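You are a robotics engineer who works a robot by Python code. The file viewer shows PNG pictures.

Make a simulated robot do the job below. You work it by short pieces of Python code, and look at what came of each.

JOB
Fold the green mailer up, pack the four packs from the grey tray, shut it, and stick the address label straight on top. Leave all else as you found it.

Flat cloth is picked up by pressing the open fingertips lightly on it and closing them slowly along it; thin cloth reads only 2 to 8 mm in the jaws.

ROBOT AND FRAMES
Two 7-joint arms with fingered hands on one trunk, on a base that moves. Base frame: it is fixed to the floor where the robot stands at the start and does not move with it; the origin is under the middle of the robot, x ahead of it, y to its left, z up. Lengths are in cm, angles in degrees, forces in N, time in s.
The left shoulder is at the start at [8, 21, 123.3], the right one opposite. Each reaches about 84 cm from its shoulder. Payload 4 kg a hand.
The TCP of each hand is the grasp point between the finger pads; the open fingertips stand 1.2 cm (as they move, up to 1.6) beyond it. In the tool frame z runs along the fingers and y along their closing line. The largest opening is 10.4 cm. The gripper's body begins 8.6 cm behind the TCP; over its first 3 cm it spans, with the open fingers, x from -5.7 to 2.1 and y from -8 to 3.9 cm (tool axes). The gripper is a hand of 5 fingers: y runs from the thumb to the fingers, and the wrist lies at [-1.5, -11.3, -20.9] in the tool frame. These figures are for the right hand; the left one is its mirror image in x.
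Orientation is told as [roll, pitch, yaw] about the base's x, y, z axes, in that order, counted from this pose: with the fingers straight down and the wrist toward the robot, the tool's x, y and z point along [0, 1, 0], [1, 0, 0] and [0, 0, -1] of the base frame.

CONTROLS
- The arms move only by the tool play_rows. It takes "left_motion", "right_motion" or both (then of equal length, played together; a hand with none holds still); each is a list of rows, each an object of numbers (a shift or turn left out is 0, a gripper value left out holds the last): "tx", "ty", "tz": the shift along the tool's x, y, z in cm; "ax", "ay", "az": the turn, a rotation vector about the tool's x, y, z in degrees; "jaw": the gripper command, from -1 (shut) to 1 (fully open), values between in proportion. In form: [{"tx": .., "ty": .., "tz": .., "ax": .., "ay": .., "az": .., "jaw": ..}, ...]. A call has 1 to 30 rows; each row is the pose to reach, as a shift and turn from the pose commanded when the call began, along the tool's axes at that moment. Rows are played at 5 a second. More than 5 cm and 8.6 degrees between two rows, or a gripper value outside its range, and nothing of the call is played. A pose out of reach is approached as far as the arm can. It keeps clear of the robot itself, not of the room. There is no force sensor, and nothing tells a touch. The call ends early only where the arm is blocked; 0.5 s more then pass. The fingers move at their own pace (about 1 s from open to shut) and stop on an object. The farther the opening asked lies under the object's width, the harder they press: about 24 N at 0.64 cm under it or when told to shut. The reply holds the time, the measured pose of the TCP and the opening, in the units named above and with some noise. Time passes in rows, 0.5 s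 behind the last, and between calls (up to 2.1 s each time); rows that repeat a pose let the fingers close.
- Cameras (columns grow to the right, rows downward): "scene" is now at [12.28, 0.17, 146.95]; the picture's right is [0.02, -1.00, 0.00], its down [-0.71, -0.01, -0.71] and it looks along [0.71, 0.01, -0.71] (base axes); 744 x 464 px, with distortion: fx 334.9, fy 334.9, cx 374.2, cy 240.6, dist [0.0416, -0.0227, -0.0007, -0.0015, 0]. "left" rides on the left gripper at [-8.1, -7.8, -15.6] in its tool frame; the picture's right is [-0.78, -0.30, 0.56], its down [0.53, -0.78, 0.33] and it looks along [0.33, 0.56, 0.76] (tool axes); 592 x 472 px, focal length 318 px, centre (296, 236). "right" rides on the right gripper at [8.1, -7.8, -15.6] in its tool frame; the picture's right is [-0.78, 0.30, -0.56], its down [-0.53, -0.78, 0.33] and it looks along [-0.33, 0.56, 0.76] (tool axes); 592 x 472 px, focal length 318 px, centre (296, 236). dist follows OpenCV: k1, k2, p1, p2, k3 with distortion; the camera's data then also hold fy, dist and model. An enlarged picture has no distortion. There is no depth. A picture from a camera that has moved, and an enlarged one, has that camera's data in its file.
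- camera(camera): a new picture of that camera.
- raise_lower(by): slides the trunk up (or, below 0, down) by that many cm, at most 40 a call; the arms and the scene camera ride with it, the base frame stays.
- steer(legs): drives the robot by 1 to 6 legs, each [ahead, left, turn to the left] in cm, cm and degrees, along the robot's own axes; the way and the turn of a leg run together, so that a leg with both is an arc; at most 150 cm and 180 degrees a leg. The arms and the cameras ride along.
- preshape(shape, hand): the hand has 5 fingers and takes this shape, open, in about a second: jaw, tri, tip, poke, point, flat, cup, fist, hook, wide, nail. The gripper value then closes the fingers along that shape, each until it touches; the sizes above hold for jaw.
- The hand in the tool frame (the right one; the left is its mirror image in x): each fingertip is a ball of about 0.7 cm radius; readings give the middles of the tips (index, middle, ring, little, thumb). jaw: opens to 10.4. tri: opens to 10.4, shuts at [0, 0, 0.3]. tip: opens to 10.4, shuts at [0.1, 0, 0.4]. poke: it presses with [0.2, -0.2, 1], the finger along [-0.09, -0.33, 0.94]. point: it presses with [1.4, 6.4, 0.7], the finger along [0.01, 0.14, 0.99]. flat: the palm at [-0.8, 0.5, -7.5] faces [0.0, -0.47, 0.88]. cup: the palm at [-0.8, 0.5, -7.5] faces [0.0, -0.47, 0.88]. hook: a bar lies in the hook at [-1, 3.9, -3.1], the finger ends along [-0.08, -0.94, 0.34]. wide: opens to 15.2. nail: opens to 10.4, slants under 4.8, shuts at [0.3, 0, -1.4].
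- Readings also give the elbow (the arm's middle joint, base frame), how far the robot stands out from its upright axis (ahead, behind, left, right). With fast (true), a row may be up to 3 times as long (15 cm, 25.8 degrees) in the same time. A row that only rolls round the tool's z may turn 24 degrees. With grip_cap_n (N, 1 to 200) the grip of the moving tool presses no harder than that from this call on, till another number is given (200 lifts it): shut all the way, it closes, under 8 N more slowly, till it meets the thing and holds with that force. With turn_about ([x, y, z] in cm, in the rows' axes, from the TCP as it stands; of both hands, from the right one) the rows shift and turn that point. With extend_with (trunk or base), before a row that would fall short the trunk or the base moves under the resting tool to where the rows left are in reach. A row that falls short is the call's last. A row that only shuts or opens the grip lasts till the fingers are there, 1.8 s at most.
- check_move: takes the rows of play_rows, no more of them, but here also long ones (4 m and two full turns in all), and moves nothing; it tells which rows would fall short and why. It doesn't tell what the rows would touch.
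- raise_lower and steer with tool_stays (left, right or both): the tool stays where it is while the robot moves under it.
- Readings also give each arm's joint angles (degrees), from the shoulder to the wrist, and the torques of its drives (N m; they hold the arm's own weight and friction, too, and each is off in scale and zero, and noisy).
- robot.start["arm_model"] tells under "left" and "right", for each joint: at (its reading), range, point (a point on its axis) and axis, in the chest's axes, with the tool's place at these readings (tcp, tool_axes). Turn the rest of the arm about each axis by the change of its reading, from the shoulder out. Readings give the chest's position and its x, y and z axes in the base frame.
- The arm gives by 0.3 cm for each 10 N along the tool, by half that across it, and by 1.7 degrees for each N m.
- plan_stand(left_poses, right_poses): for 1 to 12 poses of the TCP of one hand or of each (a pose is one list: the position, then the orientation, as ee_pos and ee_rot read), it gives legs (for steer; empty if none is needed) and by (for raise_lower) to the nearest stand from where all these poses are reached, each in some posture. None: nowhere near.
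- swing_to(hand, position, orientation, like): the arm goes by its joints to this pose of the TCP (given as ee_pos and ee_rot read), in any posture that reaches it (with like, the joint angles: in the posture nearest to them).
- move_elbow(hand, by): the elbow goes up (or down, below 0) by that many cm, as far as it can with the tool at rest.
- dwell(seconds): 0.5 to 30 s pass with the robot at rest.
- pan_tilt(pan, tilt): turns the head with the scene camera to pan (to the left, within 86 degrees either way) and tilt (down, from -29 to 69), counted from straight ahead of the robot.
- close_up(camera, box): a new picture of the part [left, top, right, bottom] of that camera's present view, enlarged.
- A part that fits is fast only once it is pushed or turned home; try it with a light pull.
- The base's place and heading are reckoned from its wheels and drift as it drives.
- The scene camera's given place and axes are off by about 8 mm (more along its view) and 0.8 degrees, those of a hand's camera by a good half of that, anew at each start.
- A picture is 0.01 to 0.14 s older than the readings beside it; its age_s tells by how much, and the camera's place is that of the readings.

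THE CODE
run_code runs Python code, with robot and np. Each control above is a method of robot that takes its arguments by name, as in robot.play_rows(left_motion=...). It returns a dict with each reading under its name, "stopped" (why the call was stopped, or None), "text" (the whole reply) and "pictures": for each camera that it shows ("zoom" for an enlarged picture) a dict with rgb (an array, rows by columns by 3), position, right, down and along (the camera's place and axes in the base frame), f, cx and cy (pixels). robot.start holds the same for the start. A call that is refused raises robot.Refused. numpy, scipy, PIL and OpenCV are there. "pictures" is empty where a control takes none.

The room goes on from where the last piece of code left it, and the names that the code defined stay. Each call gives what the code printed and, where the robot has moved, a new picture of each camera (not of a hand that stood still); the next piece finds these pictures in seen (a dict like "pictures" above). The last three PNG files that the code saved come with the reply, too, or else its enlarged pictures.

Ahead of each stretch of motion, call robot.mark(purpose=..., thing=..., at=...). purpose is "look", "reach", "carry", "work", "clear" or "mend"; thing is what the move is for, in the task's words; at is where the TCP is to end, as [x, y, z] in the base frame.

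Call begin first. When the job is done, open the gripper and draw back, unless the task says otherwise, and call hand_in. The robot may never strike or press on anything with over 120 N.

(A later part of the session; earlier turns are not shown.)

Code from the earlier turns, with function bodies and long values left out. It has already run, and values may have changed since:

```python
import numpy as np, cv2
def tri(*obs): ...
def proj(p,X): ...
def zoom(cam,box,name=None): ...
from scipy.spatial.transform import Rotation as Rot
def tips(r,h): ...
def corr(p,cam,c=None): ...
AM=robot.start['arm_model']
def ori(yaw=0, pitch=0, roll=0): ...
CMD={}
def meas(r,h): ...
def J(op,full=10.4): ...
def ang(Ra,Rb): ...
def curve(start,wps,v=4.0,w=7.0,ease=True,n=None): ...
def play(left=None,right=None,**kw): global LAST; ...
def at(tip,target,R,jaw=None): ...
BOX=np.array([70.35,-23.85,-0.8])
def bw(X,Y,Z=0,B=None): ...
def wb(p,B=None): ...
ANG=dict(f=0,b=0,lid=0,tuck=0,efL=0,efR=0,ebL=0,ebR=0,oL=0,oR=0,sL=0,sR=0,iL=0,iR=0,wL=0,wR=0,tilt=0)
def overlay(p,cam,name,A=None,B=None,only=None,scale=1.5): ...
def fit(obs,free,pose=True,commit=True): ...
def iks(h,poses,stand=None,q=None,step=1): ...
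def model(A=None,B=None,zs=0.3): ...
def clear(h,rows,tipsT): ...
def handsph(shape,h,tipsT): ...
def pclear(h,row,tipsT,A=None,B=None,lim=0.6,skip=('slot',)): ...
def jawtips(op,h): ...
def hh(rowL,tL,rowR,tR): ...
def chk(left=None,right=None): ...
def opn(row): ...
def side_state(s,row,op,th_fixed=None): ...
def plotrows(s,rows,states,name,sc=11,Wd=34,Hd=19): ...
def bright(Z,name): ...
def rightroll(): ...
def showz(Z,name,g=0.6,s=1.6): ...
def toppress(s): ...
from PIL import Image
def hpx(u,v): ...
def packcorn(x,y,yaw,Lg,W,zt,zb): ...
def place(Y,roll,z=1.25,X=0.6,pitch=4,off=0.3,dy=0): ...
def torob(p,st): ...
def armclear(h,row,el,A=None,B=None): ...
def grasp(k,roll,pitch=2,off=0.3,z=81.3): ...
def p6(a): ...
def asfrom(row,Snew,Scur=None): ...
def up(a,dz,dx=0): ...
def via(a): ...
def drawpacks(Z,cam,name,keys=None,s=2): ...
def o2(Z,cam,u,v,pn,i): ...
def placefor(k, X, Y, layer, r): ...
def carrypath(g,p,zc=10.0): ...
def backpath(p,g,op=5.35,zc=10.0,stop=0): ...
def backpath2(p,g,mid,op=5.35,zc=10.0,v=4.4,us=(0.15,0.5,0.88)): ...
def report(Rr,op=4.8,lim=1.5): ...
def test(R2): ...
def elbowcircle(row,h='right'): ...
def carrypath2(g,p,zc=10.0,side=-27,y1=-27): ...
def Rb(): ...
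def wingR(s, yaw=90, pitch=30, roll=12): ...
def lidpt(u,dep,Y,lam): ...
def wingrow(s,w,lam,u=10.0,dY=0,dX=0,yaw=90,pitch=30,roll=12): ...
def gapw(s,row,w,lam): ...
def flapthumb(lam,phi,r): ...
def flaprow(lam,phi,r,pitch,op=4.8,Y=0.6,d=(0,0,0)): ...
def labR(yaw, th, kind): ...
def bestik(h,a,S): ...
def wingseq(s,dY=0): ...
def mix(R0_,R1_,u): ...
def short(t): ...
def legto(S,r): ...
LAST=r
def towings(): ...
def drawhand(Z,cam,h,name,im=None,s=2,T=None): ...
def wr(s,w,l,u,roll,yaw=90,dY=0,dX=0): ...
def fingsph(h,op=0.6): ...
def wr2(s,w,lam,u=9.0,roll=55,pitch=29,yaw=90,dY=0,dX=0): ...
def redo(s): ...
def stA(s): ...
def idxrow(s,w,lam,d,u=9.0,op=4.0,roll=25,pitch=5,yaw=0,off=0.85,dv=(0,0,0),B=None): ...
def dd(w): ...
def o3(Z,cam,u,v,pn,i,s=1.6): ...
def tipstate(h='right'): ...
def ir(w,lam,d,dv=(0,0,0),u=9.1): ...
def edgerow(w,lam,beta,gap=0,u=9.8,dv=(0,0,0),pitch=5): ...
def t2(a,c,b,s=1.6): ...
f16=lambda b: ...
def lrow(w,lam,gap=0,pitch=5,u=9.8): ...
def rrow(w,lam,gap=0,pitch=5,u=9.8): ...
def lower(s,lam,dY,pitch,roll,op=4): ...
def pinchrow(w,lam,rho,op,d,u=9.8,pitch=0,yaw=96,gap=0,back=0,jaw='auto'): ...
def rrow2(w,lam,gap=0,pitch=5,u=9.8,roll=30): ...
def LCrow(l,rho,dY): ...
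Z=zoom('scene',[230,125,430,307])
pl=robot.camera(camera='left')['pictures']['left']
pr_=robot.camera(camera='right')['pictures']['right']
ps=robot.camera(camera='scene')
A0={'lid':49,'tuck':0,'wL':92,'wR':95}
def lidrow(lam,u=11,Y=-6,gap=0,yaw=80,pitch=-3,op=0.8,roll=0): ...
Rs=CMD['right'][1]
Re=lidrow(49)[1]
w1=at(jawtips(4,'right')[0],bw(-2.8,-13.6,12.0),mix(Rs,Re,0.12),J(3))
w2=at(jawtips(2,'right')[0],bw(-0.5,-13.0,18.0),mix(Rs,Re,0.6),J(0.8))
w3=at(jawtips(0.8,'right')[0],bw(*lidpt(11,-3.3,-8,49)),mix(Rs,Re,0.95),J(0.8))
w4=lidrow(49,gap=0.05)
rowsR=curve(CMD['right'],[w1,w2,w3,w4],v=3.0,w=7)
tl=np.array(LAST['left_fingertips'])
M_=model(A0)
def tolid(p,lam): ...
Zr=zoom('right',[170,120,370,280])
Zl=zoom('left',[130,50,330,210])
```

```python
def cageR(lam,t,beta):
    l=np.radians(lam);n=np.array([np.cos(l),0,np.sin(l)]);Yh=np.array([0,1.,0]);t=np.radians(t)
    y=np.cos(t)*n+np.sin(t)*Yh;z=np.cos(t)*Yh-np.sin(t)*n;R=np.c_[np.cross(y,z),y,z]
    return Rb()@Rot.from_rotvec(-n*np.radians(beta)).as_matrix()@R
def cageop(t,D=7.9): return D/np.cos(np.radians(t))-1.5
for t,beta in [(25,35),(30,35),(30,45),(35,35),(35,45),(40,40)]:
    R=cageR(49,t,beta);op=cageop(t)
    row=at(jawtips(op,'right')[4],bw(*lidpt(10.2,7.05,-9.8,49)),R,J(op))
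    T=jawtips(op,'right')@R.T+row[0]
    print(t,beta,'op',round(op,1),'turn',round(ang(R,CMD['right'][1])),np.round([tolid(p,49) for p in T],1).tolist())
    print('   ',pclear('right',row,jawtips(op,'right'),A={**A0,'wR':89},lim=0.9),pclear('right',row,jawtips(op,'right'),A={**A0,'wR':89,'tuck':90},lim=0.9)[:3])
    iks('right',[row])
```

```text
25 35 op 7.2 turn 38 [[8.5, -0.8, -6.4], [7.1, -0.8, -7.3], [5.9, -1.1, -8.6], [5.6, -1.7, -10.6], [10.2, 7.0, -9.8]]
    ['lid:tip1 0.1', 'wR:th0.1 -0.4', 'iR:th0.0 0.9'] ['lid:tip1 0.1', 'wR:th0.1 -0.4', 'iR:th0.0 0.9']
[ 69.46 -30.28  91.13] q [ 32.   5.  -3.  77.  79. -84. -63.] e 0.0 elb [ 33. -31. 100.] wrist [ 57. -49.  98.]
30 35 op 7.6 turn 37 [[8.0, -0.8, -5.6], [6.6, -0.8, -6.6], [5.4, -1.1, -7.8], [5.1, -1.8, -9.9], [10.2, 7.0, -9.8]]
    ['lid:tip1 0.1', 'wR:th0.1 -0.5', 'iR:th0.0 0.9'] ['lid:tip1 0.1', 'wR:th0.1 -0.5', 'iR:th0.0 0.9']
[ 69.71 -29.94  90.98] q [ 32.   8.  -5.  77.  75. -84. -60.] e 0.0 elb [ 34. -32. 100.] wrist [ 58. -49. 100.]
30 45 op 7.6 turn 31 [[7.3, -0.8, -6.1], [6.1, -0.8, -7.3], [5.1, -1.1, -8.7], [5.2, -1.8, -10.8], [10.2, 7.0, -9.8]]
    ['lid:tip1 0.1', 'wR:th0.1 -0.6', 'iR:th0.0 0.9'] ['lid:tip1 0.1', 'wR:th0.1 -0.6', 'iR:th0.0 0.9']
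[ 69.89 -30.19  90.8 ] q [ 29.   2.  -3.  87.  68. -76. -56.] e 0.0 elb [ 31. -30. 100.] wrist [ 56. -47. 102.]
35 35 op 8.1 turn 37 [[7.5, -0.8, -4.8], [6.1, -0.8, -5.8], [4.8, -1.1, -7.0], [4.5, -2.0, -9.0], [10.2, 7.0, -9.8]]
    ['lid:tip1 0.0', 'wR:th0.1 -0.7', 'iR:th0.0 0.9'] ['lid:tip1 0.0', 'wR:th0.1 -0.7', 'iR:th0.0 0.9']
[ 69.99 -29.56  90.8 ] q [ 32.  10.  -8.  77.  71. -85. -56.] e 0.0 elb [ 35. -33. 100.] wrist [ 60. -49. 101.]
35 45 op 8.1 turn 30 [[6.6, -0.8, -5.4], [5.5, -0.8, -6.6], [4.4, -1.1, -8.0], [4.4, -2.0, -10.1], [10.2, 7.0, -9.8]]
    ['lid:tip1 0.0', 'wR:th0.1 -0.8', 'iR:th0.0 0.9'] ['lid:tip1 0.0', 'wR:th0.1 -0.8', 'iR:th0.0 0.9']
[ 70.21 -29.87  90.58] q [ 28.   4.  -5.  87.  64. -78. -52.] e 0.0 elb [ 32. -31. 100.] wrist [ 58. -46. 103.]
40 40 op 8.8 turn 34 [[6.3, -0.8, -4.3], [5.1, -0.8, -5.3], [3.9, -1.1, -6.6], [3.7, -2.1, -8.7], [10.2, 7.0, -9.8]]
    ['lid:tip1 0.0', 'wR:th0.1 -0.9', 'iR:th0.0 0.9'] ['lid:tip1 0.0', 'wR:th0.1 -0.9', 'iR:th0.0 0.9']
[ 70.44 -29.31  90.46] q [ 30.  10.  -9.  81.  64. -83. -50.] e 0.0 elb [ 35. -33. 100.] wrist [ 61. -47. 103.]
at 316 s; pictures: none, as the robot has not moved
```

```python
print(np.array(AM['right']['range']).tolist())
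def cage(t,beta,uth,depth,Yth,depi,lam=49):
    R=cageR(lam,t,beta);op=(depth-depi-0.1*np.sin(np.radians(t))*-1)/np.cos(np.radians(t))-1.52
    return at(jawtips(op,'right')[4],bw(*lidpt(uth,depth,Yth,lam)),R,J(op)),op
Aw={**A0,'wR':89}
for t,beta in [(12,50),(16,48),(20,48),(20,40)]:
    row,op=cage(t,beta,9.9,7.25,-9.6,-0.9)
    T=jawtips(op,'right')@row[1].T+row[0]
    print(t,beta,'op',round(op,1),'turn',round(ang(row[1],CMD['right'][1])),np.round([tolid(p,49) for p in T],1).tolist())
    print('   ',pclear('right',row,jawtips(op,'right'),A=Aw,lim=0.9),pclear('right',row,jawtips(op,'right'),A={**Aw,'tuck':90},lim=0.9), clear('right',[row],jawtips(op,'right')))
    iks('right',[row])
# real thumb shape from the pictures
Zl2=zoom('left',[60,0,240,140]); im=np.asarray(Zl2['rgb']).astype(float); im=np.clip((im/255)**0.6*300-15,0,255).astype(np.uint8).copy()
q=corr(Zl2,'left');C,Rd=handsph(None,'right',np.array(LAST['right_fingertips']));p_,R_=meas(LAST,'right');W=C@R_.T+p_
for w_,r_,n_ in zip(W,Rd,handsph.names):
    if n_.startswith('th') or n_.startswith('tip'):
        uv=proj(q,w_[None])[0];cv2.circle(im,(int(uv[0]),int(uv[1])),int(r_*q['f']/((w_-q['position'])@q['along'])),(255,0,255),1)
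Image.fromarray(cv2.resize(im,None,fx=1.6,fy=1.6)).save('z1.png')
```

```text
[[-107.0, 107.0], [-66.0, 124.0], [-147.0, 147.0], [2.0, 147.0], [-164.0, 164.0], [-115.0, 115.0], [-172.0, 172.0]]
12 50 op 6.8 turn 37 [[8.9, -0.9, -8.0], [7.8, -0.9, -9.2], [7.0, -1.1, -10.8], [7.3, -1.3, -12.9], [9.9, 7.2, -9.6]]
right {'disp': np.float64(35.0), 'board': np.float64(9.7), 'rack': np.float64(9.9)} lowest 7.55
    ['lid:tip1 0.2', 'wR:th0.1 0.1', 'iR:th0.1 0.7'] ['lid:tip1 0.2', 'wR:th0.1 0.1', 'iR:th0.1 0.7'] None
[ 69.16 -30.98  91.14] q [ 31.  -9.  -1.  87.  86. -66. -74.] e 0.0 elb [ 27. -26. 101.] wrist [ 51. -45.  97.]
16 48 op 7.0 turn 35 [[8.5, -0.9, -7.5], [7.4, -0.9, -8.8], [6.5, -1.1, -10.3], [6.7, -1.5, -12.4], [9.9, 7.2, -9.6]]
right {'disp': np.float64(34.6), 'board': np.float64(10.9), 'rack': np.float64(10.0)} lowest 7.55
    ['lid:tip1 0.1', 'wR:th0.1 -0.0', 'iR:th0.1 0.7'] ['lid:tip1 0.1', 'wR:th0.1 -0.0', 'iR:th0.1 0.7'] None
[ 69.36 -30.78  91.01] q [ 30.  -6.  -1.  87.  82. -69. -70.] e 0.0 elb [ 28. -27. 101.] wrist [ 52. -45.  98.]
20 48 op 7.2 turn 33 [[8.0, -0.9, -7.1], [6.9, -0.9, -8.3], [6.0, -1.1, -9.9], [6.2, -1.6, -12.0], [9.9, 7.2, -9.6]]
right {'disp': np.float64(34.2), 'board': np.float64(12.4), 'rack': np.float64(11.0)} lowest 7.55
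    ['lid:tip1 0.1', 'wR:th0.1 -0.1', 'iR:th0.0 0.8'] ['lid:tip1 0.1', 'wR:th0.1 -0.1', 'iR:th0.0 0.8'] None
[ 69.59 -30.59  90.87] q [ 29.  -5.  -1.  88.  77. -69. -65.] e 0.0 elb [ 29. -28. 101.] wrist [ 53. -46.  99.]
20 40 op 7.2 turn 37 [[8.4, -0.9, -6.9], [7.1, -0.9, -7.9], [6.0, -1.1, -9.3], [5.9, -1.6, -11.4], [9.9, 7.2, -9.6]]
right {'disp': np.float64(34.0), 'board': np.float64(11.5), 'rack': np.float64(8.8)} lowest 7.55
    ['lid:tip1 0.1', 'wR:th0.1 -0.1', 'iR:th0.1 0.7'] ['lid:tip1 0.1', 'wR:th0.1 -0.1', 'iR:th0.1 0.7'] None
[ 69.51 -30.46  90.95] q [ 31.   0.  -1.  80.  81. -78. -67.] e 0.0 elb [ 31. -29. 100.] wrist [ 55. -48.  97.]
at 316 s; pictures: z1.png
```

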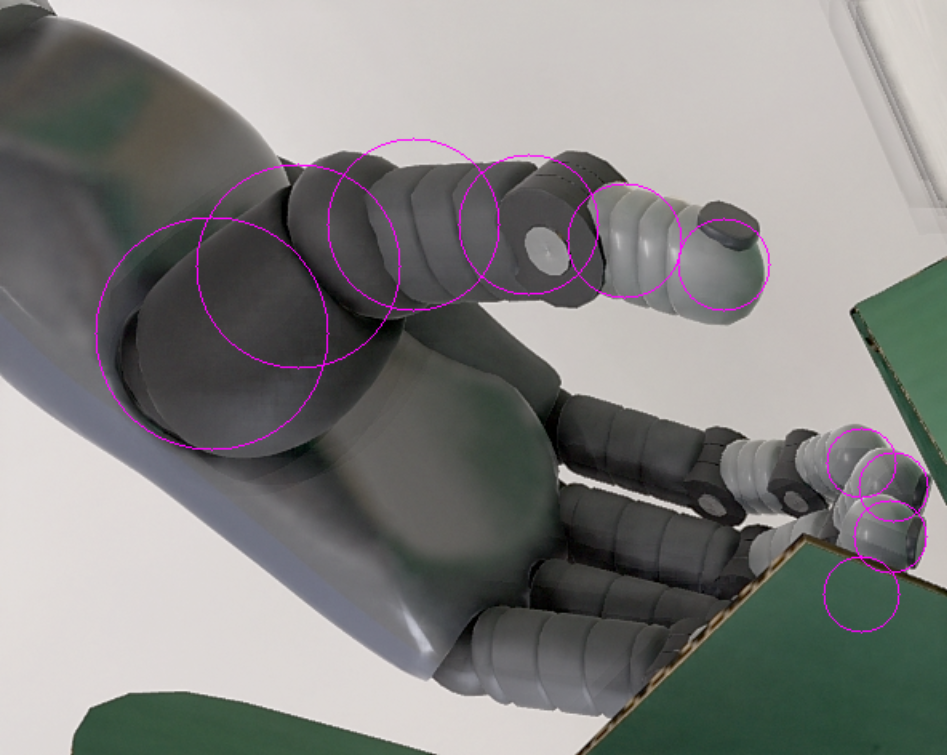

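```python
tC,bC=20,48
rowC,opC=cage(tC,bC,9.9,7.3,-9.6,-0.92)
Rc_=rowC[1]
def lidvec(u,dep,Y,lam=49): return bw(*lidpt(u,dep,Y,lam))-bw(*lidpt(0,0,0,lam))
sh=lidvec(np.sin(np.radians(bC)),0,-np.cos(np.radians(bC)))
opA=opC+0.8
def thumbrow(p,R,op): return at(jawtips(op,'right')[4],p,R,J(op))
pth=bw(*lidpt(9.9,7.3,-9.6,49))
Rs=CMD['right'][1]
w1=at(jawtips(5.5,'right')[0],bw(*lidpt(10.8,3.0,-13.0,49)),mix(Rs,Rc_,0.35),J(opA))
w2=thumbrow(pth+5.5*sh+lidvec(0,-0.2,0),Rc_,opA)
w3=thumbrow(pth+1.0*sh,Rc_,opA)
w4=(rowC[0]+0,Rc_,J(opC))
rowsR=curve(CMD['right'],[w1,w2,w3,w4],v=2.0,w=6)
print(len(rowsR),chk(right=rowsR))
ops=np.minimum(opA,4+np.arange(1,len(rowsR)+1)*1.5)
for r_,op in zip(rowsR,ops):
    op=min(op,(r_[2]+1)/2*10.4)
    T=jawtips(op,'right')@r_[1].T+r_[0]
    print(round(op,1),np.round(tolid(T[0],49),1),np.round(tolid(T[4],49),1),pclear('right',r_,jawtips(op,'right'),A=Aw,lim=0.7))
# later: out of the cage and pressing
def idxcage(lam,t,beta,op,u=8.0,Y=-7.1,gap=0):
    R=cageR(lam,t,beta);return at(jawtips(op,'right')[0],bw(*lidpt(u,-0.85-gap,Y,lam)),R,J(op))
later=[idxcage(50,38,48,9.6),idxcage(60,48,35,8),idxcage(75,58,25,5),idxcage(90,68,15,2)]
print(chk(right=rowsR+curve(rowsR[-1],later)))
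iks('right',[rowC]+later)
print(LAST['right_joint angles'])
```

```text
11 every row is in reach
5.5 [  9.5   4.3 -11.1] [ 14.1   9.6 -11.8] ['wR:tip0 -0.3']
7.0 [  9.6   3.2 -12.3] [ 14.8   9.9 -13.3] []
8.1 [ 10.1   1.9 -12.9] [ 15.3   9.9 -14.3] []
8.1 [ 10.8   1.  -12.6] [ 15.3   9.3 -14.3] []
8.1 [ 11.4  -0.1 -12. ] [ 15.2   8.5 -14.1] []
8.1 [ 11.8  -1.1 -11.4] [ 14.8   7.7 -13.8] ['lid:tip0 0.7', 'wR:tip0 0.7']
8.1 [ 11.9  -1.8 -10.6] [ 14.    7.1 -13.3] []
8.1 [10.9 -2.1 -9.7] [ 13.1   6.9 -12.4] []
8.1 [ 9.4 -1.9 -8.4] [ 11.5   7.  -11.1] ['wR:th0.0 0.1']
7.3 [ 8.5 -1.2 -7.5] [ 10.4   7.  -10. ] ['lid:tip1 0.5', 'wR:th0.1 -0.3']
7.3 [ 8.  -0.9 -7.1] [ 9.9  7.3 -9.6] ['lid:tip1 0.2', 'wR:th0.1 -0.1']
every row is in reach
[ 69.58 -30.58  90.85] q [ 29.  -5.  -1.  88.  77. -69. -65.] e 0.0 elb [ 29. -28. 101.] wrist [ 53. -46.  99.]
[ 68.19 -31.68  91.42] q [ 29.   3.  -2.  92.  59. -82. -50.] e 0.0 elb [ 32. -30. 100.] wrist [ 56. -47. 105.]
[ 68.76 -32.26  90.35] q [ 36.  13. -10.  78.  66. -91. -62.] e 0.0 elb [ 35. -34. 101.] wrist [ 60. -51. 103.]
[ 69.66 -31.84  89.  ] q [ 42.  18. -24.  71.  70. -91. -77.] e 0.0 elb [ 37. -37. 101.] wrist [ 63. -51. 102.]
[ 70.46 -30.85  87.83] q [ 47.  21. -38.  72.  72. -87. -90.] e 0.0 elb [ 37. -39. 102.] wrist [ 65. -48. 103.]
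[30.4, -10.2, -2.6, 104.4, 46.5, -71.8, -24.9]
at 316 s; pictures: scene
```

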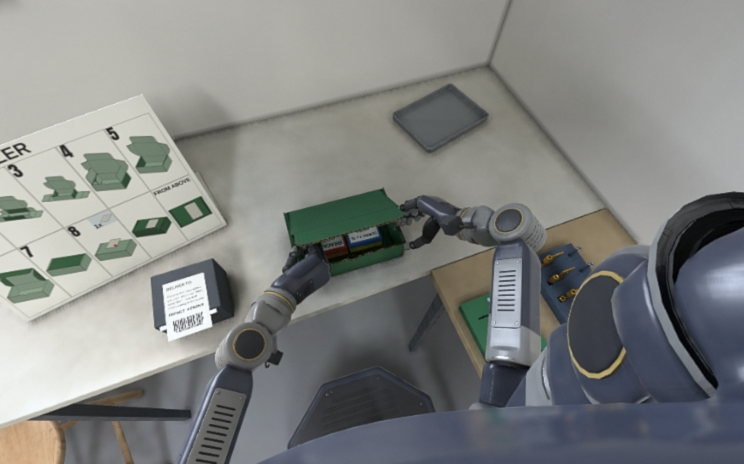

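```python
pth=bw(*lidpt(9.9,7.35,-9.6,49))+np.array([0.1,0.15,0])
w1=at(jawtips(5.5,'right')[0],bw(*lidpt(10.6,3.2,-13.2,49)),mix(Rs,Rc_,0.3),J(opA))
wps=[w1]+[thumbrow(pth+d*sh,Rc_,opA) for d in (5.5,4,2.5,1.2,0.2)]
rowsR=curve(CMD['right'],wps,v=1.8,w=6)
rowsR+=[thumbrow(pth,Rc_,opC+0.05)]*2
for r_,op in zip(rowsR,np.minimum(opA,4+np.arange(1,len(rowsR)+1)*1.5)):
    op=min(op,(r_[2]+1)/2*10.4)
    T=jawtips(op,'right')@r_[1].T+r_[0]
    print(round(op,1),np.round(tolid(T[0],49),1),np.round(tolid(T[4],49),1),pclear('right',r_,jawtips(op,'right'),A=Aw,lim=0.5))
t_=chk(right=rowsR);print(t_)
if t_.startswith('every row'):
    robot.mark(purpose='reach',thing='lid of the green mailer',at=[float(v) for v in rowsR[-1][0]])
    r=play(right=rowsR)
    print(np.round([tolid(p,49) for p in tips(r,'right')],2))
    Z=zoom('scene',[230,125,430,307]); showz(Z,'z1.png',s=1.6)
    Zl=zoom('left',[130,30,330,190]); showz(Zl,'z2.png')
```

```text
5.5 [  9.5   4.4 -11.2] [ 14.1   9.6 -11.9] ['wR:tip0 -0.2']
7.0 [  9.6   3.2 -12.6] [ 14.8   9.9 -13.5] []
8.1 [ 10.    2.1 -13.1] [ 15.3   9.9 -14.4] []
8.1 [ 10.7   1.1 -12.7] [ 15.3   9.4 -14.4] []
8.1 [ 11.3   0.  -12.1] [ 15.1   8.6 -14.1] []
8.1 [ 11.7  -1.  -11.3] [ 14.7   7.8 -13.7] []
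8.1 [ 11.8  -1.7 -10.4] [ 13.9   7.3 -13.1] []
8.1 [10.6 -1.7 -9.3] [ 12.7   7.3 -12. ] []
8.1 [ 9.4 -1.7 -8.2] [ 11.5   7.3 -10.9] ['wR:th0.0 0.3']
8.1 [ 8.4 -1.7 -7.3] [ 10.5   7.3 -10. ] ['wR:th0.1 -0.1']
8.1 [ 7.9 -1.7 -6.9] [10.   7.3 -9.6] ['wR:th0.3 -0.2']
7.3 [ 7.9 -1.  -6.9] [ 9.8  7.3 -9.4] ['lid:tip1 0.2', 'wR:th0.3 -0.2']
7.3 [ 7.9 -1.  -6.9] [ 9.8  7.3 -9.4] ['lid:tip1 0.2', 'wR:th0.3 -0.2']
every row is in reach
t 318.6 stopped None chest z 130.33
  right [ 69.62 -30.54  90.85] [31.5, -33.1, 8.3] err [-0.05 -0.12  0.02] 0.7deg w 5.91 elbow [28.44, -27.73, 100.57] q [29.8, -5.1, -1.9, 88.2, 77.5, -68.8, -65.3]
[[  7.93  -0.73  -7.18]
 [  7.    -0.84  -8.41]
 [  6.02  -0.9   -9.83]
 [  5.86  -1.36 -11.81]
 [  9.64   5.82  -8.87]]
at 319 s; pictures: scene, right, z1.png, z2.png
```

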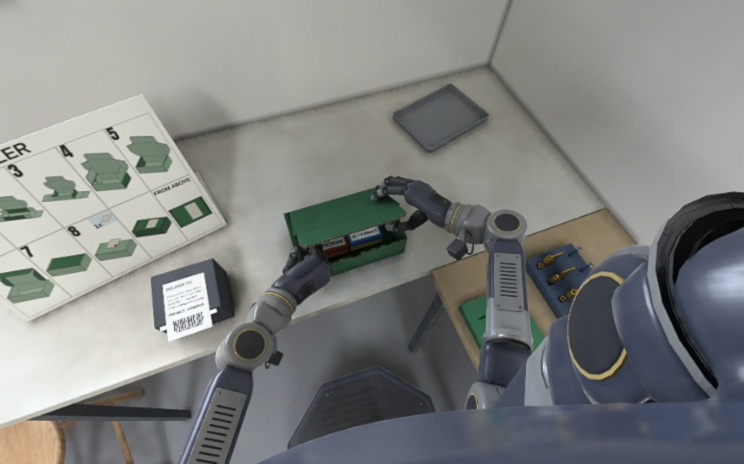

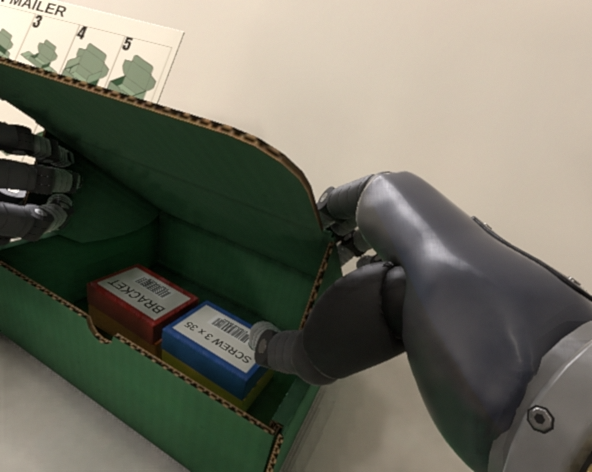

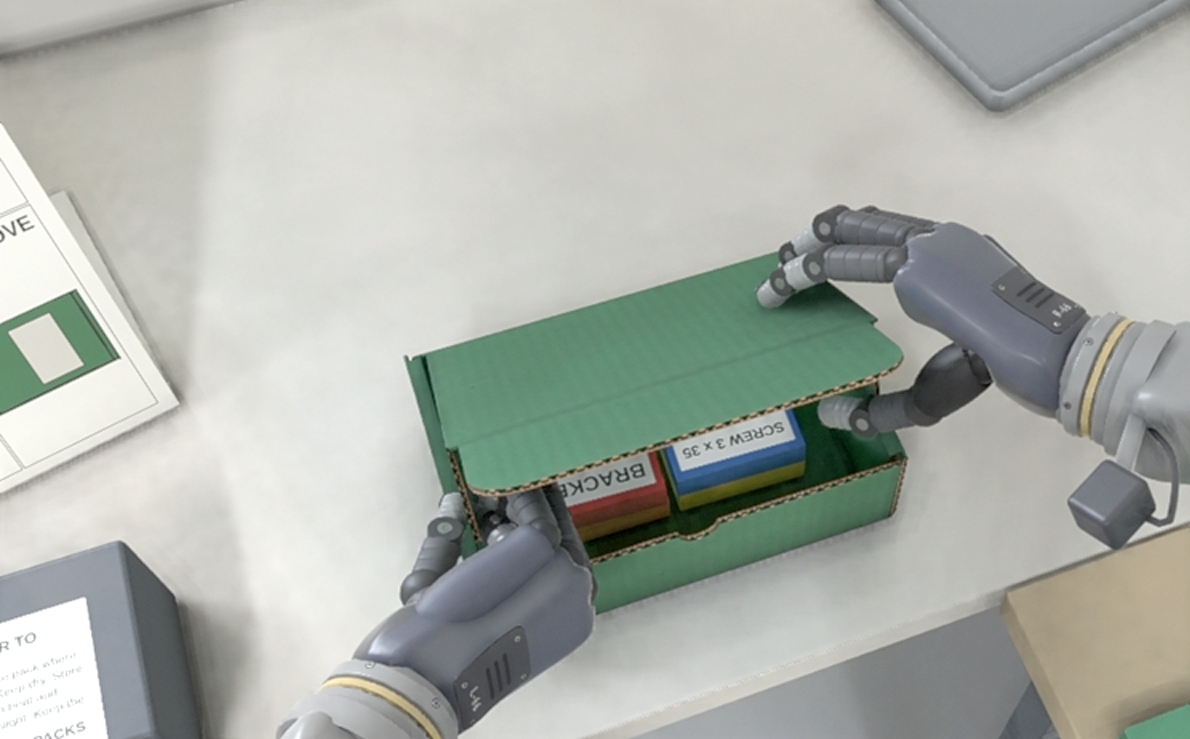

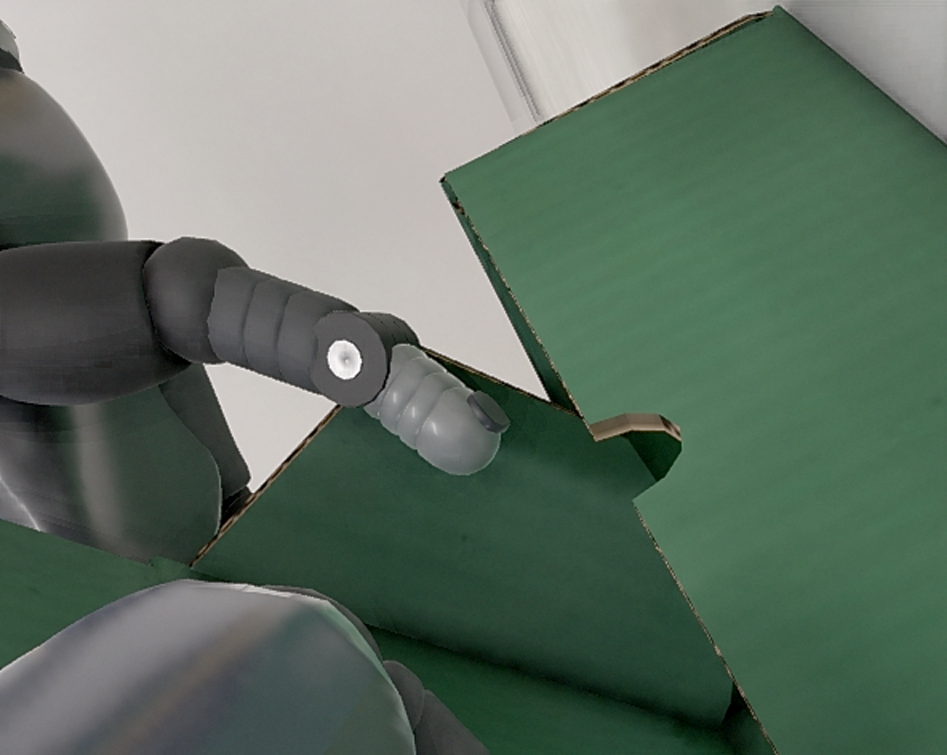

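```python
print(r['text'])
Zr=zoom('right',[220,200,400,400]); showz(Zr,'z1.png',g=0.5,s=1.8)
Zl=zoom('left',[185,75,265,140]); showz(Zl,'z2.png',g=0.5)
overlay(Z,'scene','z3.png',A=Aw,only=['wR','lid','tuck','f','oR','oL','b'],scale=2)
```

```text
clock: 318.6
left_ee_pos: [69.31, -12.31, 89.65]
left_ee_rot: [70.3, 5.5, -98.9]
left_gripper_width: 0.0
left_shape: jaw
left_fingertips: [[-0.55, -0.26, 0.2], [0.82, -0.36, 0.14], [2.73, 0.06, 0.06], [4.29, 0.07, -1.23], [-0.17, -1.51, 0.12]]
left_joint angles: [-15.2, -21.4, -7.9, 99.8, 57.8, -16.4, -147.2]
left_joint torques: [-0.07, 1.9, 0.14, 6.87, 0.52, 0.81, -0.09]
left_elbow: [26.47, 16.18, 102.77]
right_ee_pos: [69.62, -30.54, 90.85]
right_ee_rot: [31.5, -33.1, 8.3]
right_gripper_width: 5.91
right_shape: jaw
right_fingertips: [[0.49, 4.13, 0.44], [-1.05, 4.2, 0.29], [-2.76, 4.19, 0.07], [-4.34, 4.23, -1.21], [0.34, -2.85, 0.37]]
right_joint angles: [29.8, -5.1, -1.9, 88.2, 77.5, -68.8, -65.3]
right_joint torques: [-0.84, 3.15, 0.23, 4.98, 0.21, -0.24, -0.19]
right_elbow: [28.44, -27.73, 100.57]
right joints allow a turn about the tool's z of: [190.0, -140.0]
trunk travel left (down, up): [-67.8, 16.2]
robot x, y, heading: [27.4, -8.67, -7.9]
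stands out: [51.5, 27.0, 30.7, 38.2]
chest position: [27.24, -8.51, 130.33]
chest axes: [[0.9903, -0.1392, -0.0009], [0.1392, 0.9903, -0.0003], [0.001, 0.0001, 1.0]]
head pan, tilt: [-17.1, 62.0]
at 319 s; pictures: z1.png, z2.png, z3.png
```

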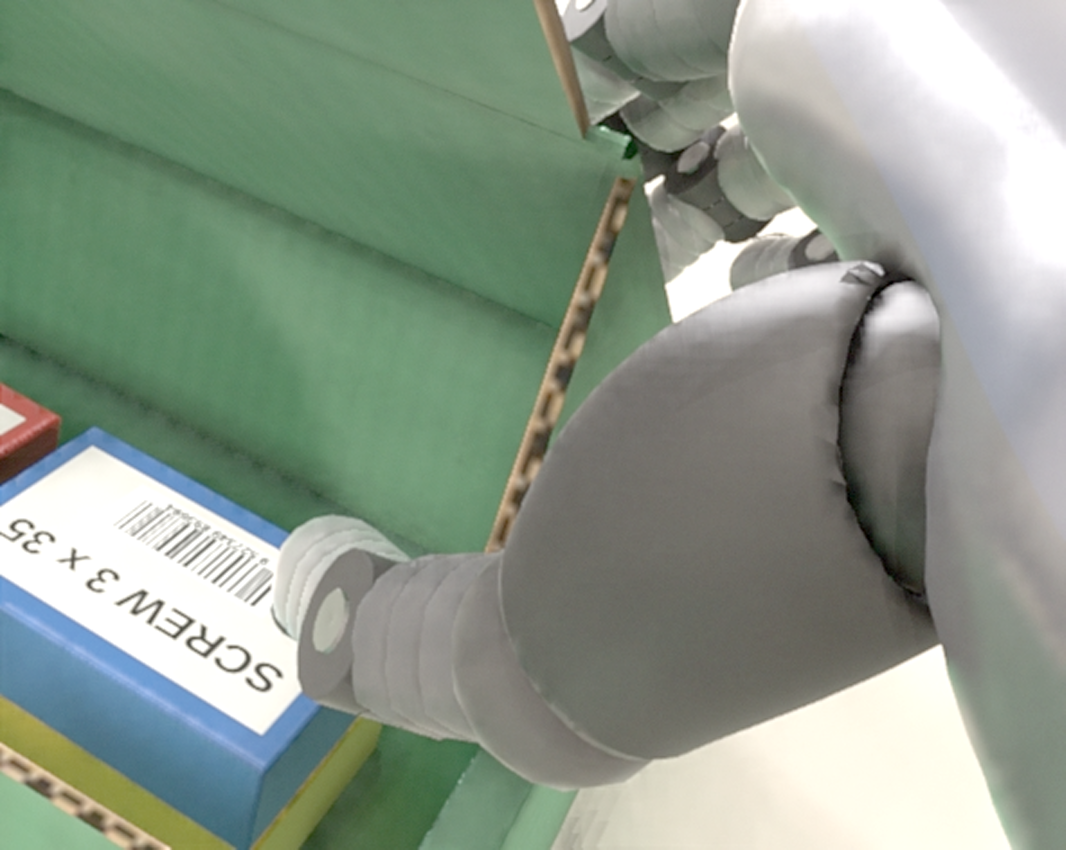

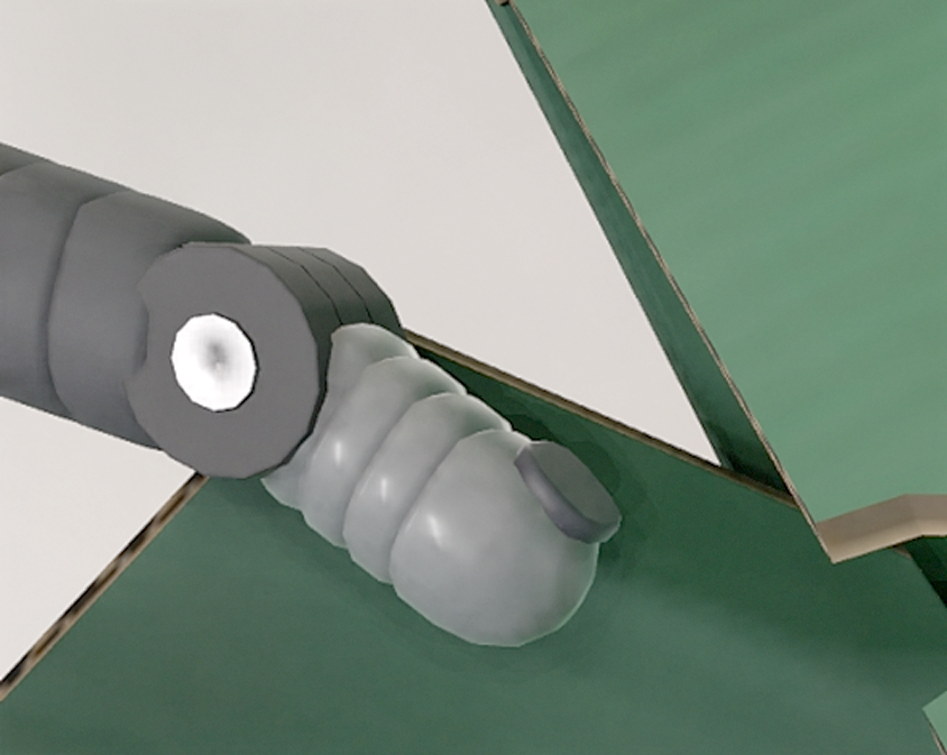

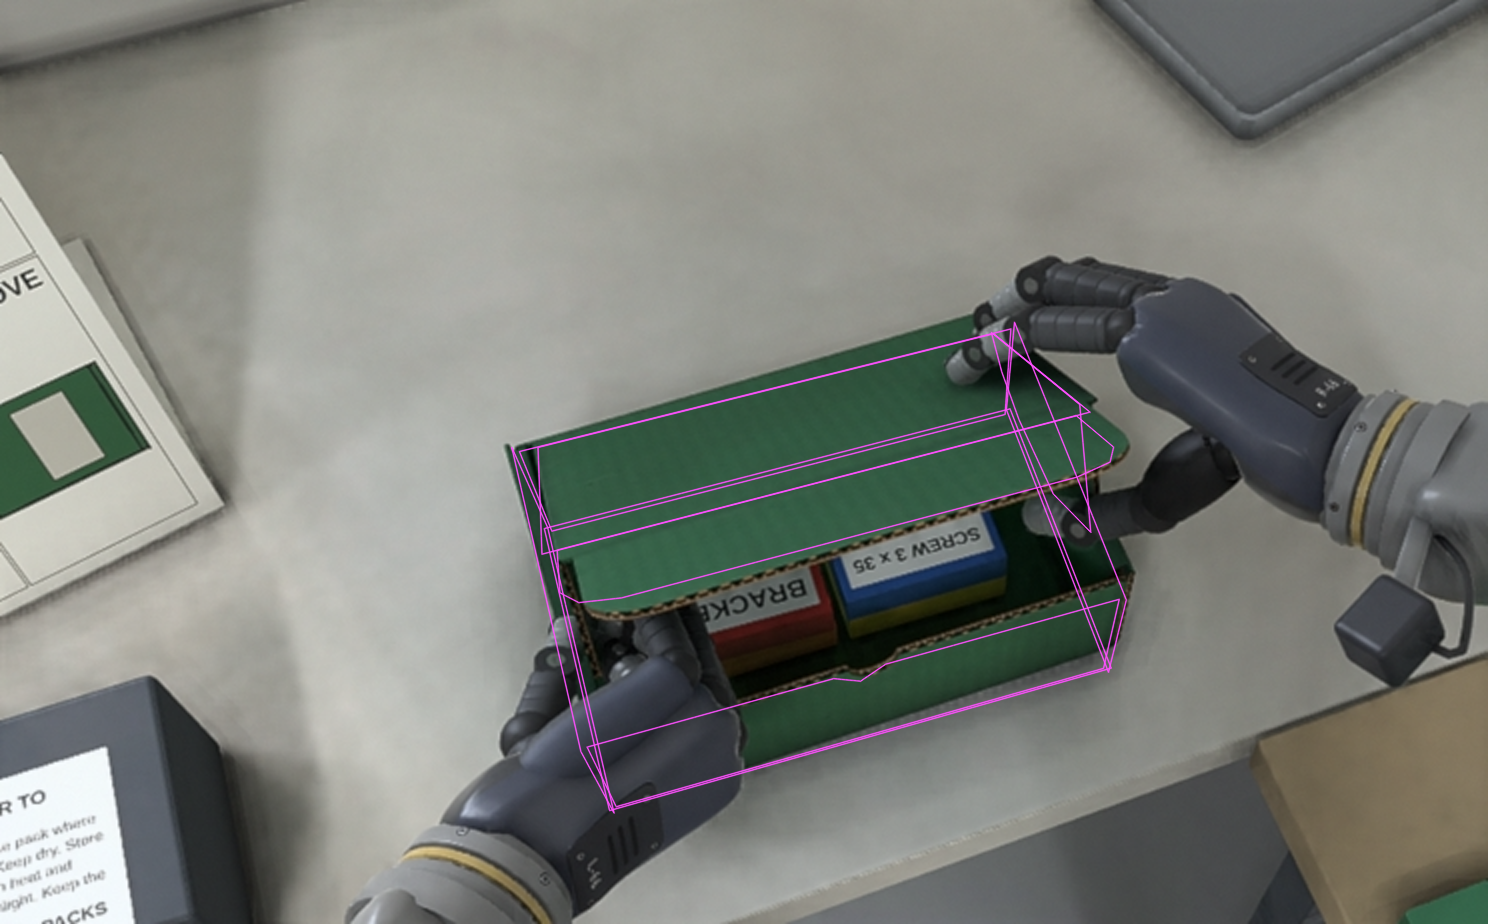

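```python
Zs=zoom('scene',[290,170,400,285]); showz(Zs,'z1.png',s=2)
Zl=zoom('left',[50,0,330,230]); showz(Zl,'z2.png',s=2)
Zr=zoom('right',[0,40,400,472]); showz(Zr,'z3.png',s=2)
for k in ('f','lid','tuck','oR','oL','iR','b'): print(k,np.round([wb(p) for p in model(A0)[k]],2).tolist())
print(Zs['rgb'].shape,Zl['rgb'].shape,Zr['rgb'].shape)
```

```text
f [[-7.2, 11.25, 0.15], [-7.34, 11.25, 7.25], [-7.34, 1.1, 7.25], [-7.32, -0.0, 6.25], [-7.34, -1.1, 7.25], [-7.34, -11.25, 7.25], [-7.2, -11.25, 0.15]]
lid [[7.2, 10.45, 7.14], [-3.75, 10.45, 16.5], [-3.75, -10.45, 16.5], [7.2, -10.45, 7.14]]
tuck [[-3.75, 9.9, 16.5], [-7.13, 9.9, 19.39], [-8.19, 9.3, 20.3], [-8.65, 7.9, 20.69], [-8.65, -7.9, 20.69], [-8.19, -9.3, 20.3], [-7.13, -9.9, 19.39], [-3.75, -9.9, 16.5]]
oR [[-7.45, -11.4, 0.15], [-7.45, -11.52, 7.25], [7.45, -11.52, 7.25], [7.45, -11.4, 0.15]]
oL [[-7.45, 11.4, 0.15], [-7.45, 11.52, 7.25], [7.45, 11.52, 7.25], [7.45, 11.4, 0.15]]
iR [[-7.1, -11.13, 7.31], [-6.8, -10.77, 0.57], [-5.3, -10.77, 0.57], [-5.1, -10.75, 0.17], [-2.7, -10.75, 0.17], [-2.5, -10.77, 0.57], [2.5, -10.77, 0.57], [2.7, -10.75, 0.17], [5.1, -10.75, 0.17], [5.3, -10.77, 0.57], [6.8, -10.77, 0.57], [7.1, -11.13, 7.31]]
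b [[7.2, 11.25, 0.15], [7.14, 11.25, 7.25], [7.14, -11.25, 7.25], [7.2, -11.25, 0.15]]
(462, 744, 3) (472, 592, 3) (472, 592, 3)
at 319 s; pictures: z1.png, z2.png, z3.png
```

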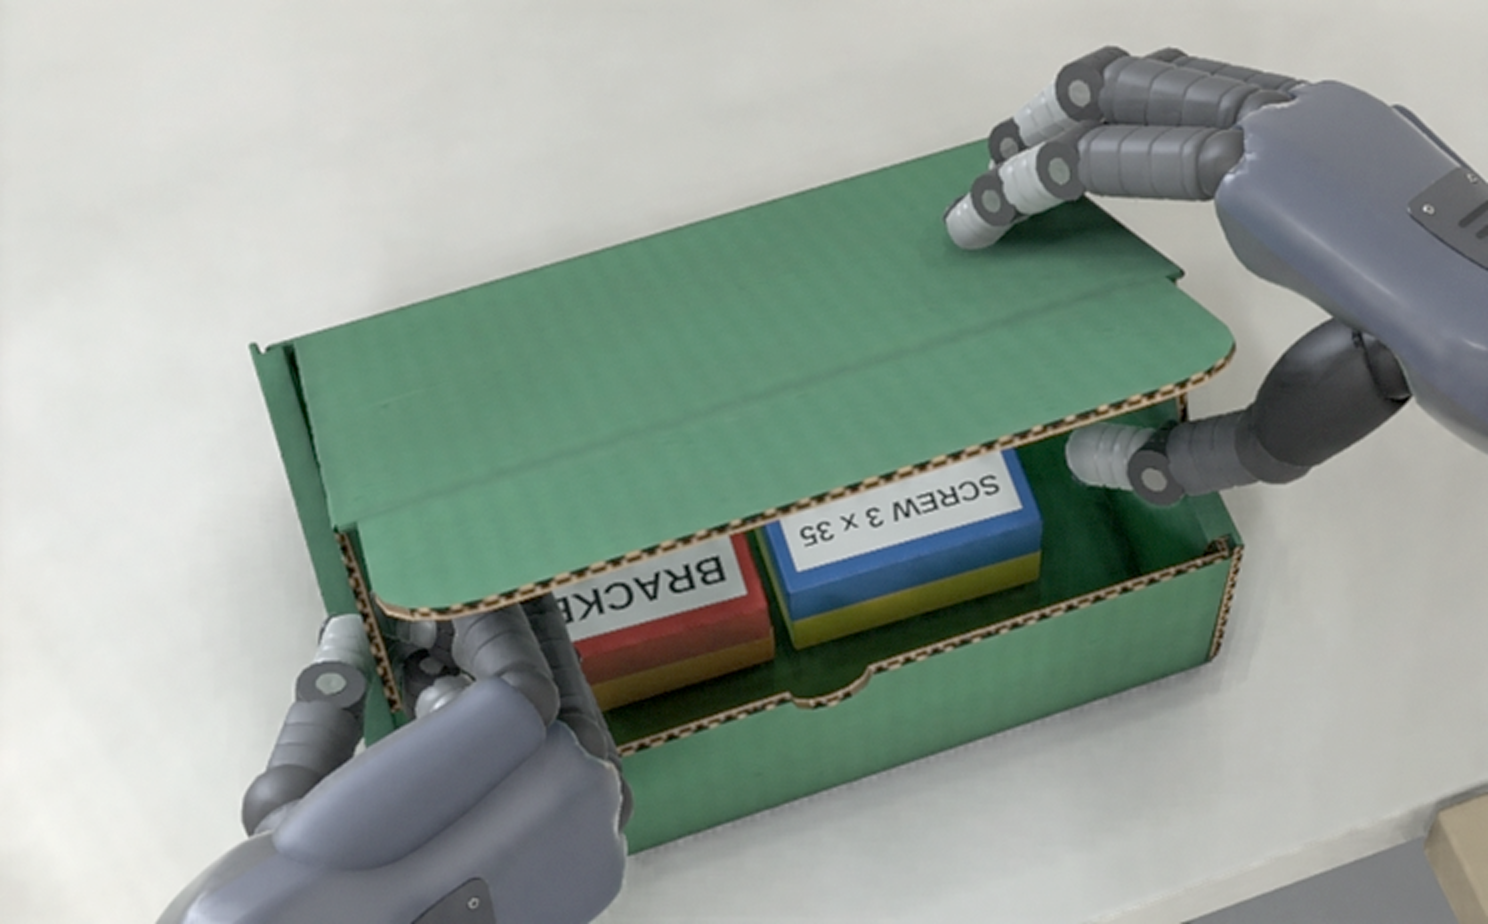

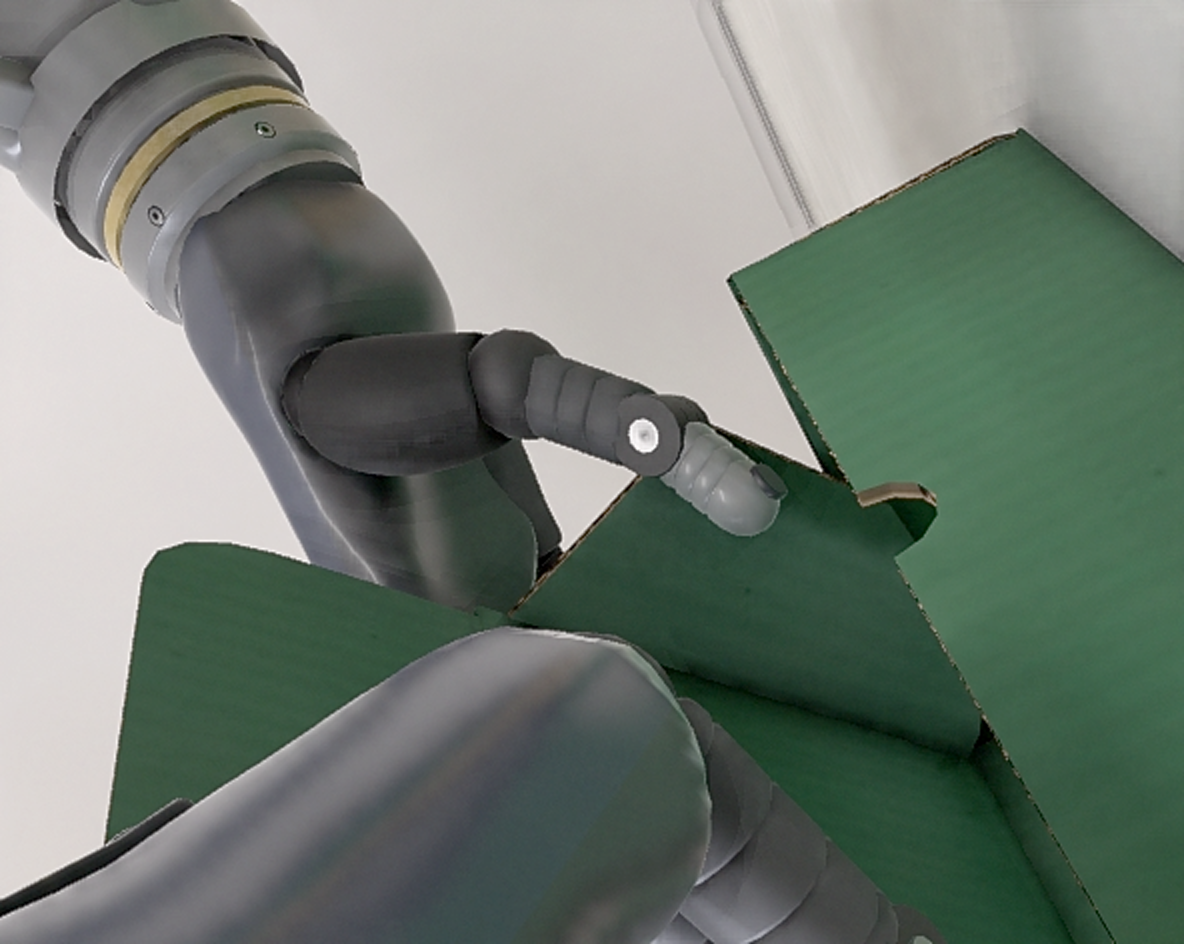

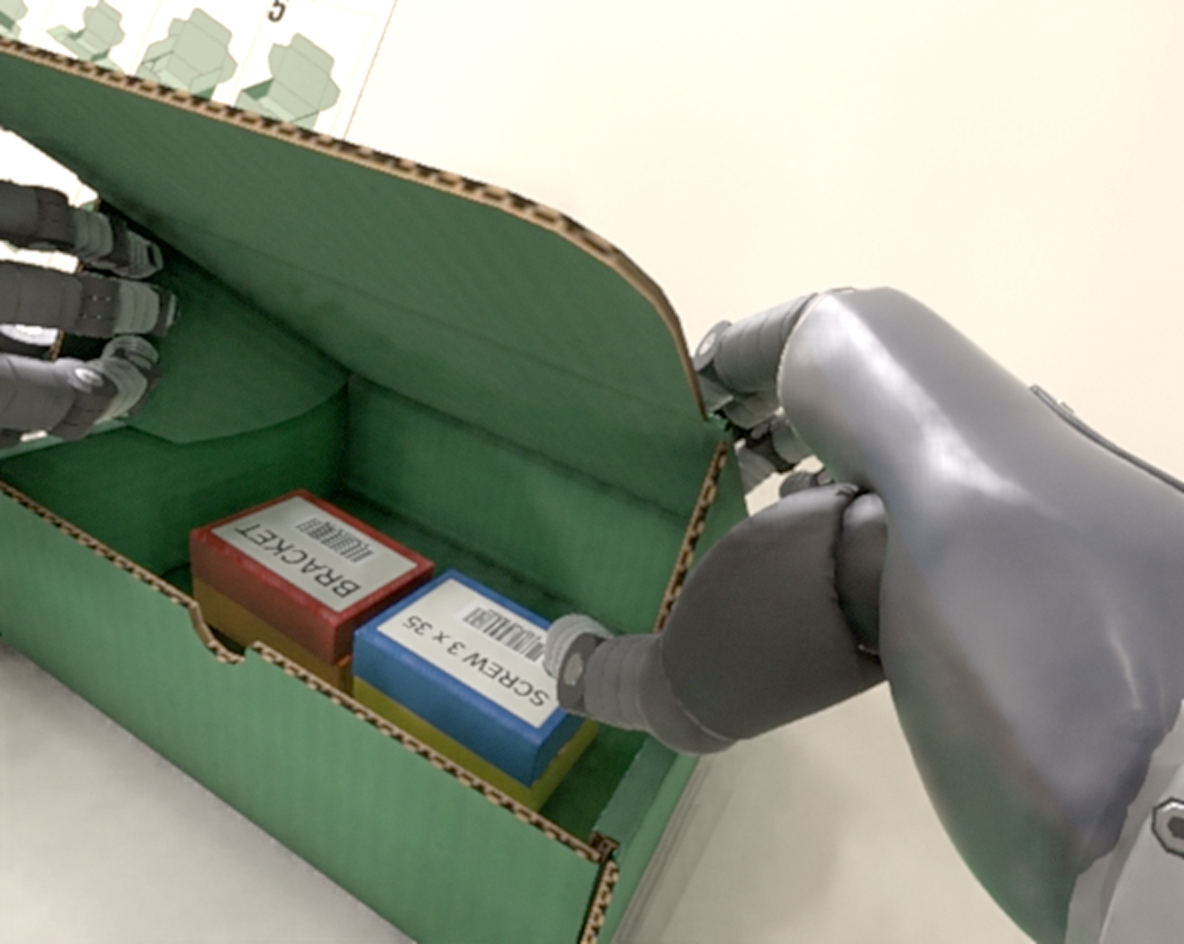

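```python
ANG.update(A0); ANG['wR']=89
fit([o2(Zs,'scene',1243,547,'oR',1),o2(Zs,'scene',1214,660,'oR',0),o2(Zs,'scene',252,345,'oL',2),o2(Zs,'scene',791,696,'f',2),o2(Zs,'scene',870,670,'f',4),
     o2(Zs,'scene',1184,273,'lid',2),o2(Zs,'scene',336,528,'lid',1),
     o2(Zr,'right',196,606,'f',2),o2(Zr,'right',257,648,'f',4),o2(Zr,'right',706,415,'tuck',7),
     o2(Zl,'left',729,278,'f',5),o2(Zl,'left',858,492,'f',4),o2(Zl,'left',897,560,'f',2),o2(Zl,'left',688,413,'wR',4),o2(Zl,'left',510,612,'wR',5)],['lid','wR'])
lam=ANG['lid']
print(np.round([tolid(p,lam) for p in tips(LAST,'right')],2))
jp=tri([(corr(Zl,'left'),*hpx(644,436)),(corr(Zr,'right'),*hpx(574,668)),(corr(Zs,'scene'),*hpx(1154,478))]) if False else None
def tri3(obs):
    A_=np.zeros((3,3));b_=np.zeros(3)
    for Zp,cam,u,v in obs:
        q=corr(Zp,cam);uu,vv=hpx(u,v);d=q['along']+(uu-q['cx'])/q['f']*np.array(q['right'])+(vv-q['cy'])/q['f']*np.array(q['down']);d/=np.linalg.norm(d)
        P_=np.eye(3)-np.outer(d,d);A_+=P_;b_+=P_@q['position']
    return np.linalg.solve(A_,b_)
jp=tri3([(Zl,'left',644,436),(Zr,'right',574,668),(Zs,'scene',1154,478)]);print('IP cap',tolid(jp,lam))
jm=tri3([(Zl,'left',512,380),(Zr,'right',700,690),(Zs,'scene',1280,440)]);print('MCP',tolid(jm,lam))
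print('wing',np.round([tolid(p,lam) for p in model()['wR']],2).tolist())
```

```text
BOX [ 72.38 -22.43  -4.13] {'lid': np.float64(51.3), 'wR': np.float64(86.4)} res cm [0.12 0.23 0.34 0.06 0.06 0.15 0.22 0.22 0.11 0.22 0.1  0.2  0.14 0.27 0.32]
[[  8.45  -0.61  -6.9 ]
 [  7.56  -0.64  -8.17]
 [  6.63  -0.62  -9.62]
 [  6.53  -1.01 -11.61]
 [ 10.47   5.92  -8.32]]
IP cap [12.63  5.95 -9.19]
MCP [ 14.78   5.03 -12.01]
wing [[0.29, 0.05, -10.3], [0.78, 1.8, -10.41], [2.36, 3.71, -10.53], [6.25, 6.13, -10.68], [11.6, 6.18, -10.68], [13.69, 0.16, -10.3]]
at 319 s; pictures: none, as the robot has not moved
```

```python
p_,R_=meas(LAST,'right');print('IP cap tool',R_.T@(jp-p_),'MCP',R_.T@(jm-p_))
lam=51.3;Aw={'lid':lam,'tuck':0,'wL':92,'wR':86.5}
rowC,opC=cage(16,42,9.9,7.55,-9.85,-1.0,lam=lam)
rowC=(rowC[0]+[0.05,0.12,0],rowC[1],rowC[2])
T=jawtips(opC,'right')@rowC[1].T+rowC[0];print(opC,np.round([tolid(p,lam) for p in T],2).tolist(),np.round(wb(T[4]),2))
print(pclear('right',rowC,jawtips(opC,'right'),A=Aw,lim=0.9));clear('right',[rowC],jawtips(opC,'right'))
r0=(CMD['right'][0]+lidvec(0.25,0.05,0,lam),CMD['right'][1],J(opC))
T=jawtips(opC,'right')@r0[1].T+r0[0];print(np.round([tolid(p,lam) for p in T],2).tolist(),pclear('right',r0,jawtips(opC,'right'),A=Aw,lim=0.9))
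rowsR=[r0,r0]+curve(r0,[rowC],v=0.7,w=3,ease=False)
for r_ in rowsR:
    T=jawtips(opC,'right')@r_[1].T+r_[0];print(np.round(tolid(T[0],lam),1),np.round(tolid(T[4],lam),1),pclear('right',r_,jawtips(opC,'right'),A=Aw,lim=0.5))
print(chk(right=rowsR)); iks('right',[rowC])
```

```text
IP cap tool [ 1.03 -3.67 -1.69] MCP [ 0.27 -3.96 -5.27]
7.403234715192578 [[8.6, -1.03, -7.43], [7.36, -1.03, -8.55], [6.32, -1.21, -9.97], [6.31, -1.59, -12.13], [9.87, 7.52, -9.73]] [-5.06 -9.73  7.55]
['f:th0.3 0.9', 'lid:tip1 0.3', 'efR:th0.1 0.4', 'wR:th0.3 0.2', 'oR:th0.1 0.3', 'iR:th0.1 -0.1']
right {'disp': np.float64(34.8), 'board': np.float64(9.7), 'rack': np.float64(6.9)} lowest 6.83
[[8.66, -0.85, -6.63], [7.58, -0.76, -7.91], [6.74, -0.89, -9.46], [7.0, -1.32, -11.6], [11.02, 7.49, -8.84]] ['lid:tip1 0.0', 'wR:tip2 0.5']
[ 8.7 -0.8 -6.6] [11.   7.5 -8.8] ['lid:tip1 0.0']
[ 8.7 -0.8 -6.6] [11.   7.5 -8.8] ['lid:tip1 0.0']
[ 8.6 -0.9 -6.8] [10.7  7.5 -9.1] ['lid:tip1 0.1', 'wR:th0.3 0.4']
[ 8.6 -0.9 -7. ] [10.4  7.5 -9.3] ['lid:tip1 0.1', 'wR:th0.3 0.2']
[ 8.6 -1.  -7.2] [10.2  7.5 -9.5] ['lid:tip1 0.2', 'wR:th0.3 0.1', 'iR:th0.1 0.2']
[ 8.6 -1.  -7.4] [ 9.9  7.5 -9.7] ['lid:tip1 0.3', 'efR:th0.1 0.4', 'wR:th0.3 0.2', 'oR:th0.1 0.3', 'iR:th0.1 -0.1']
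every row is in reach
[ 69.93 -31.29  90.59] q [ 31.   1.   0.  76.  86. -78. -74.] e 0.0 elb [ 31. -30. 100.] wrist [ 54. -48.  96.]
at 319 s; pictures: scene
```

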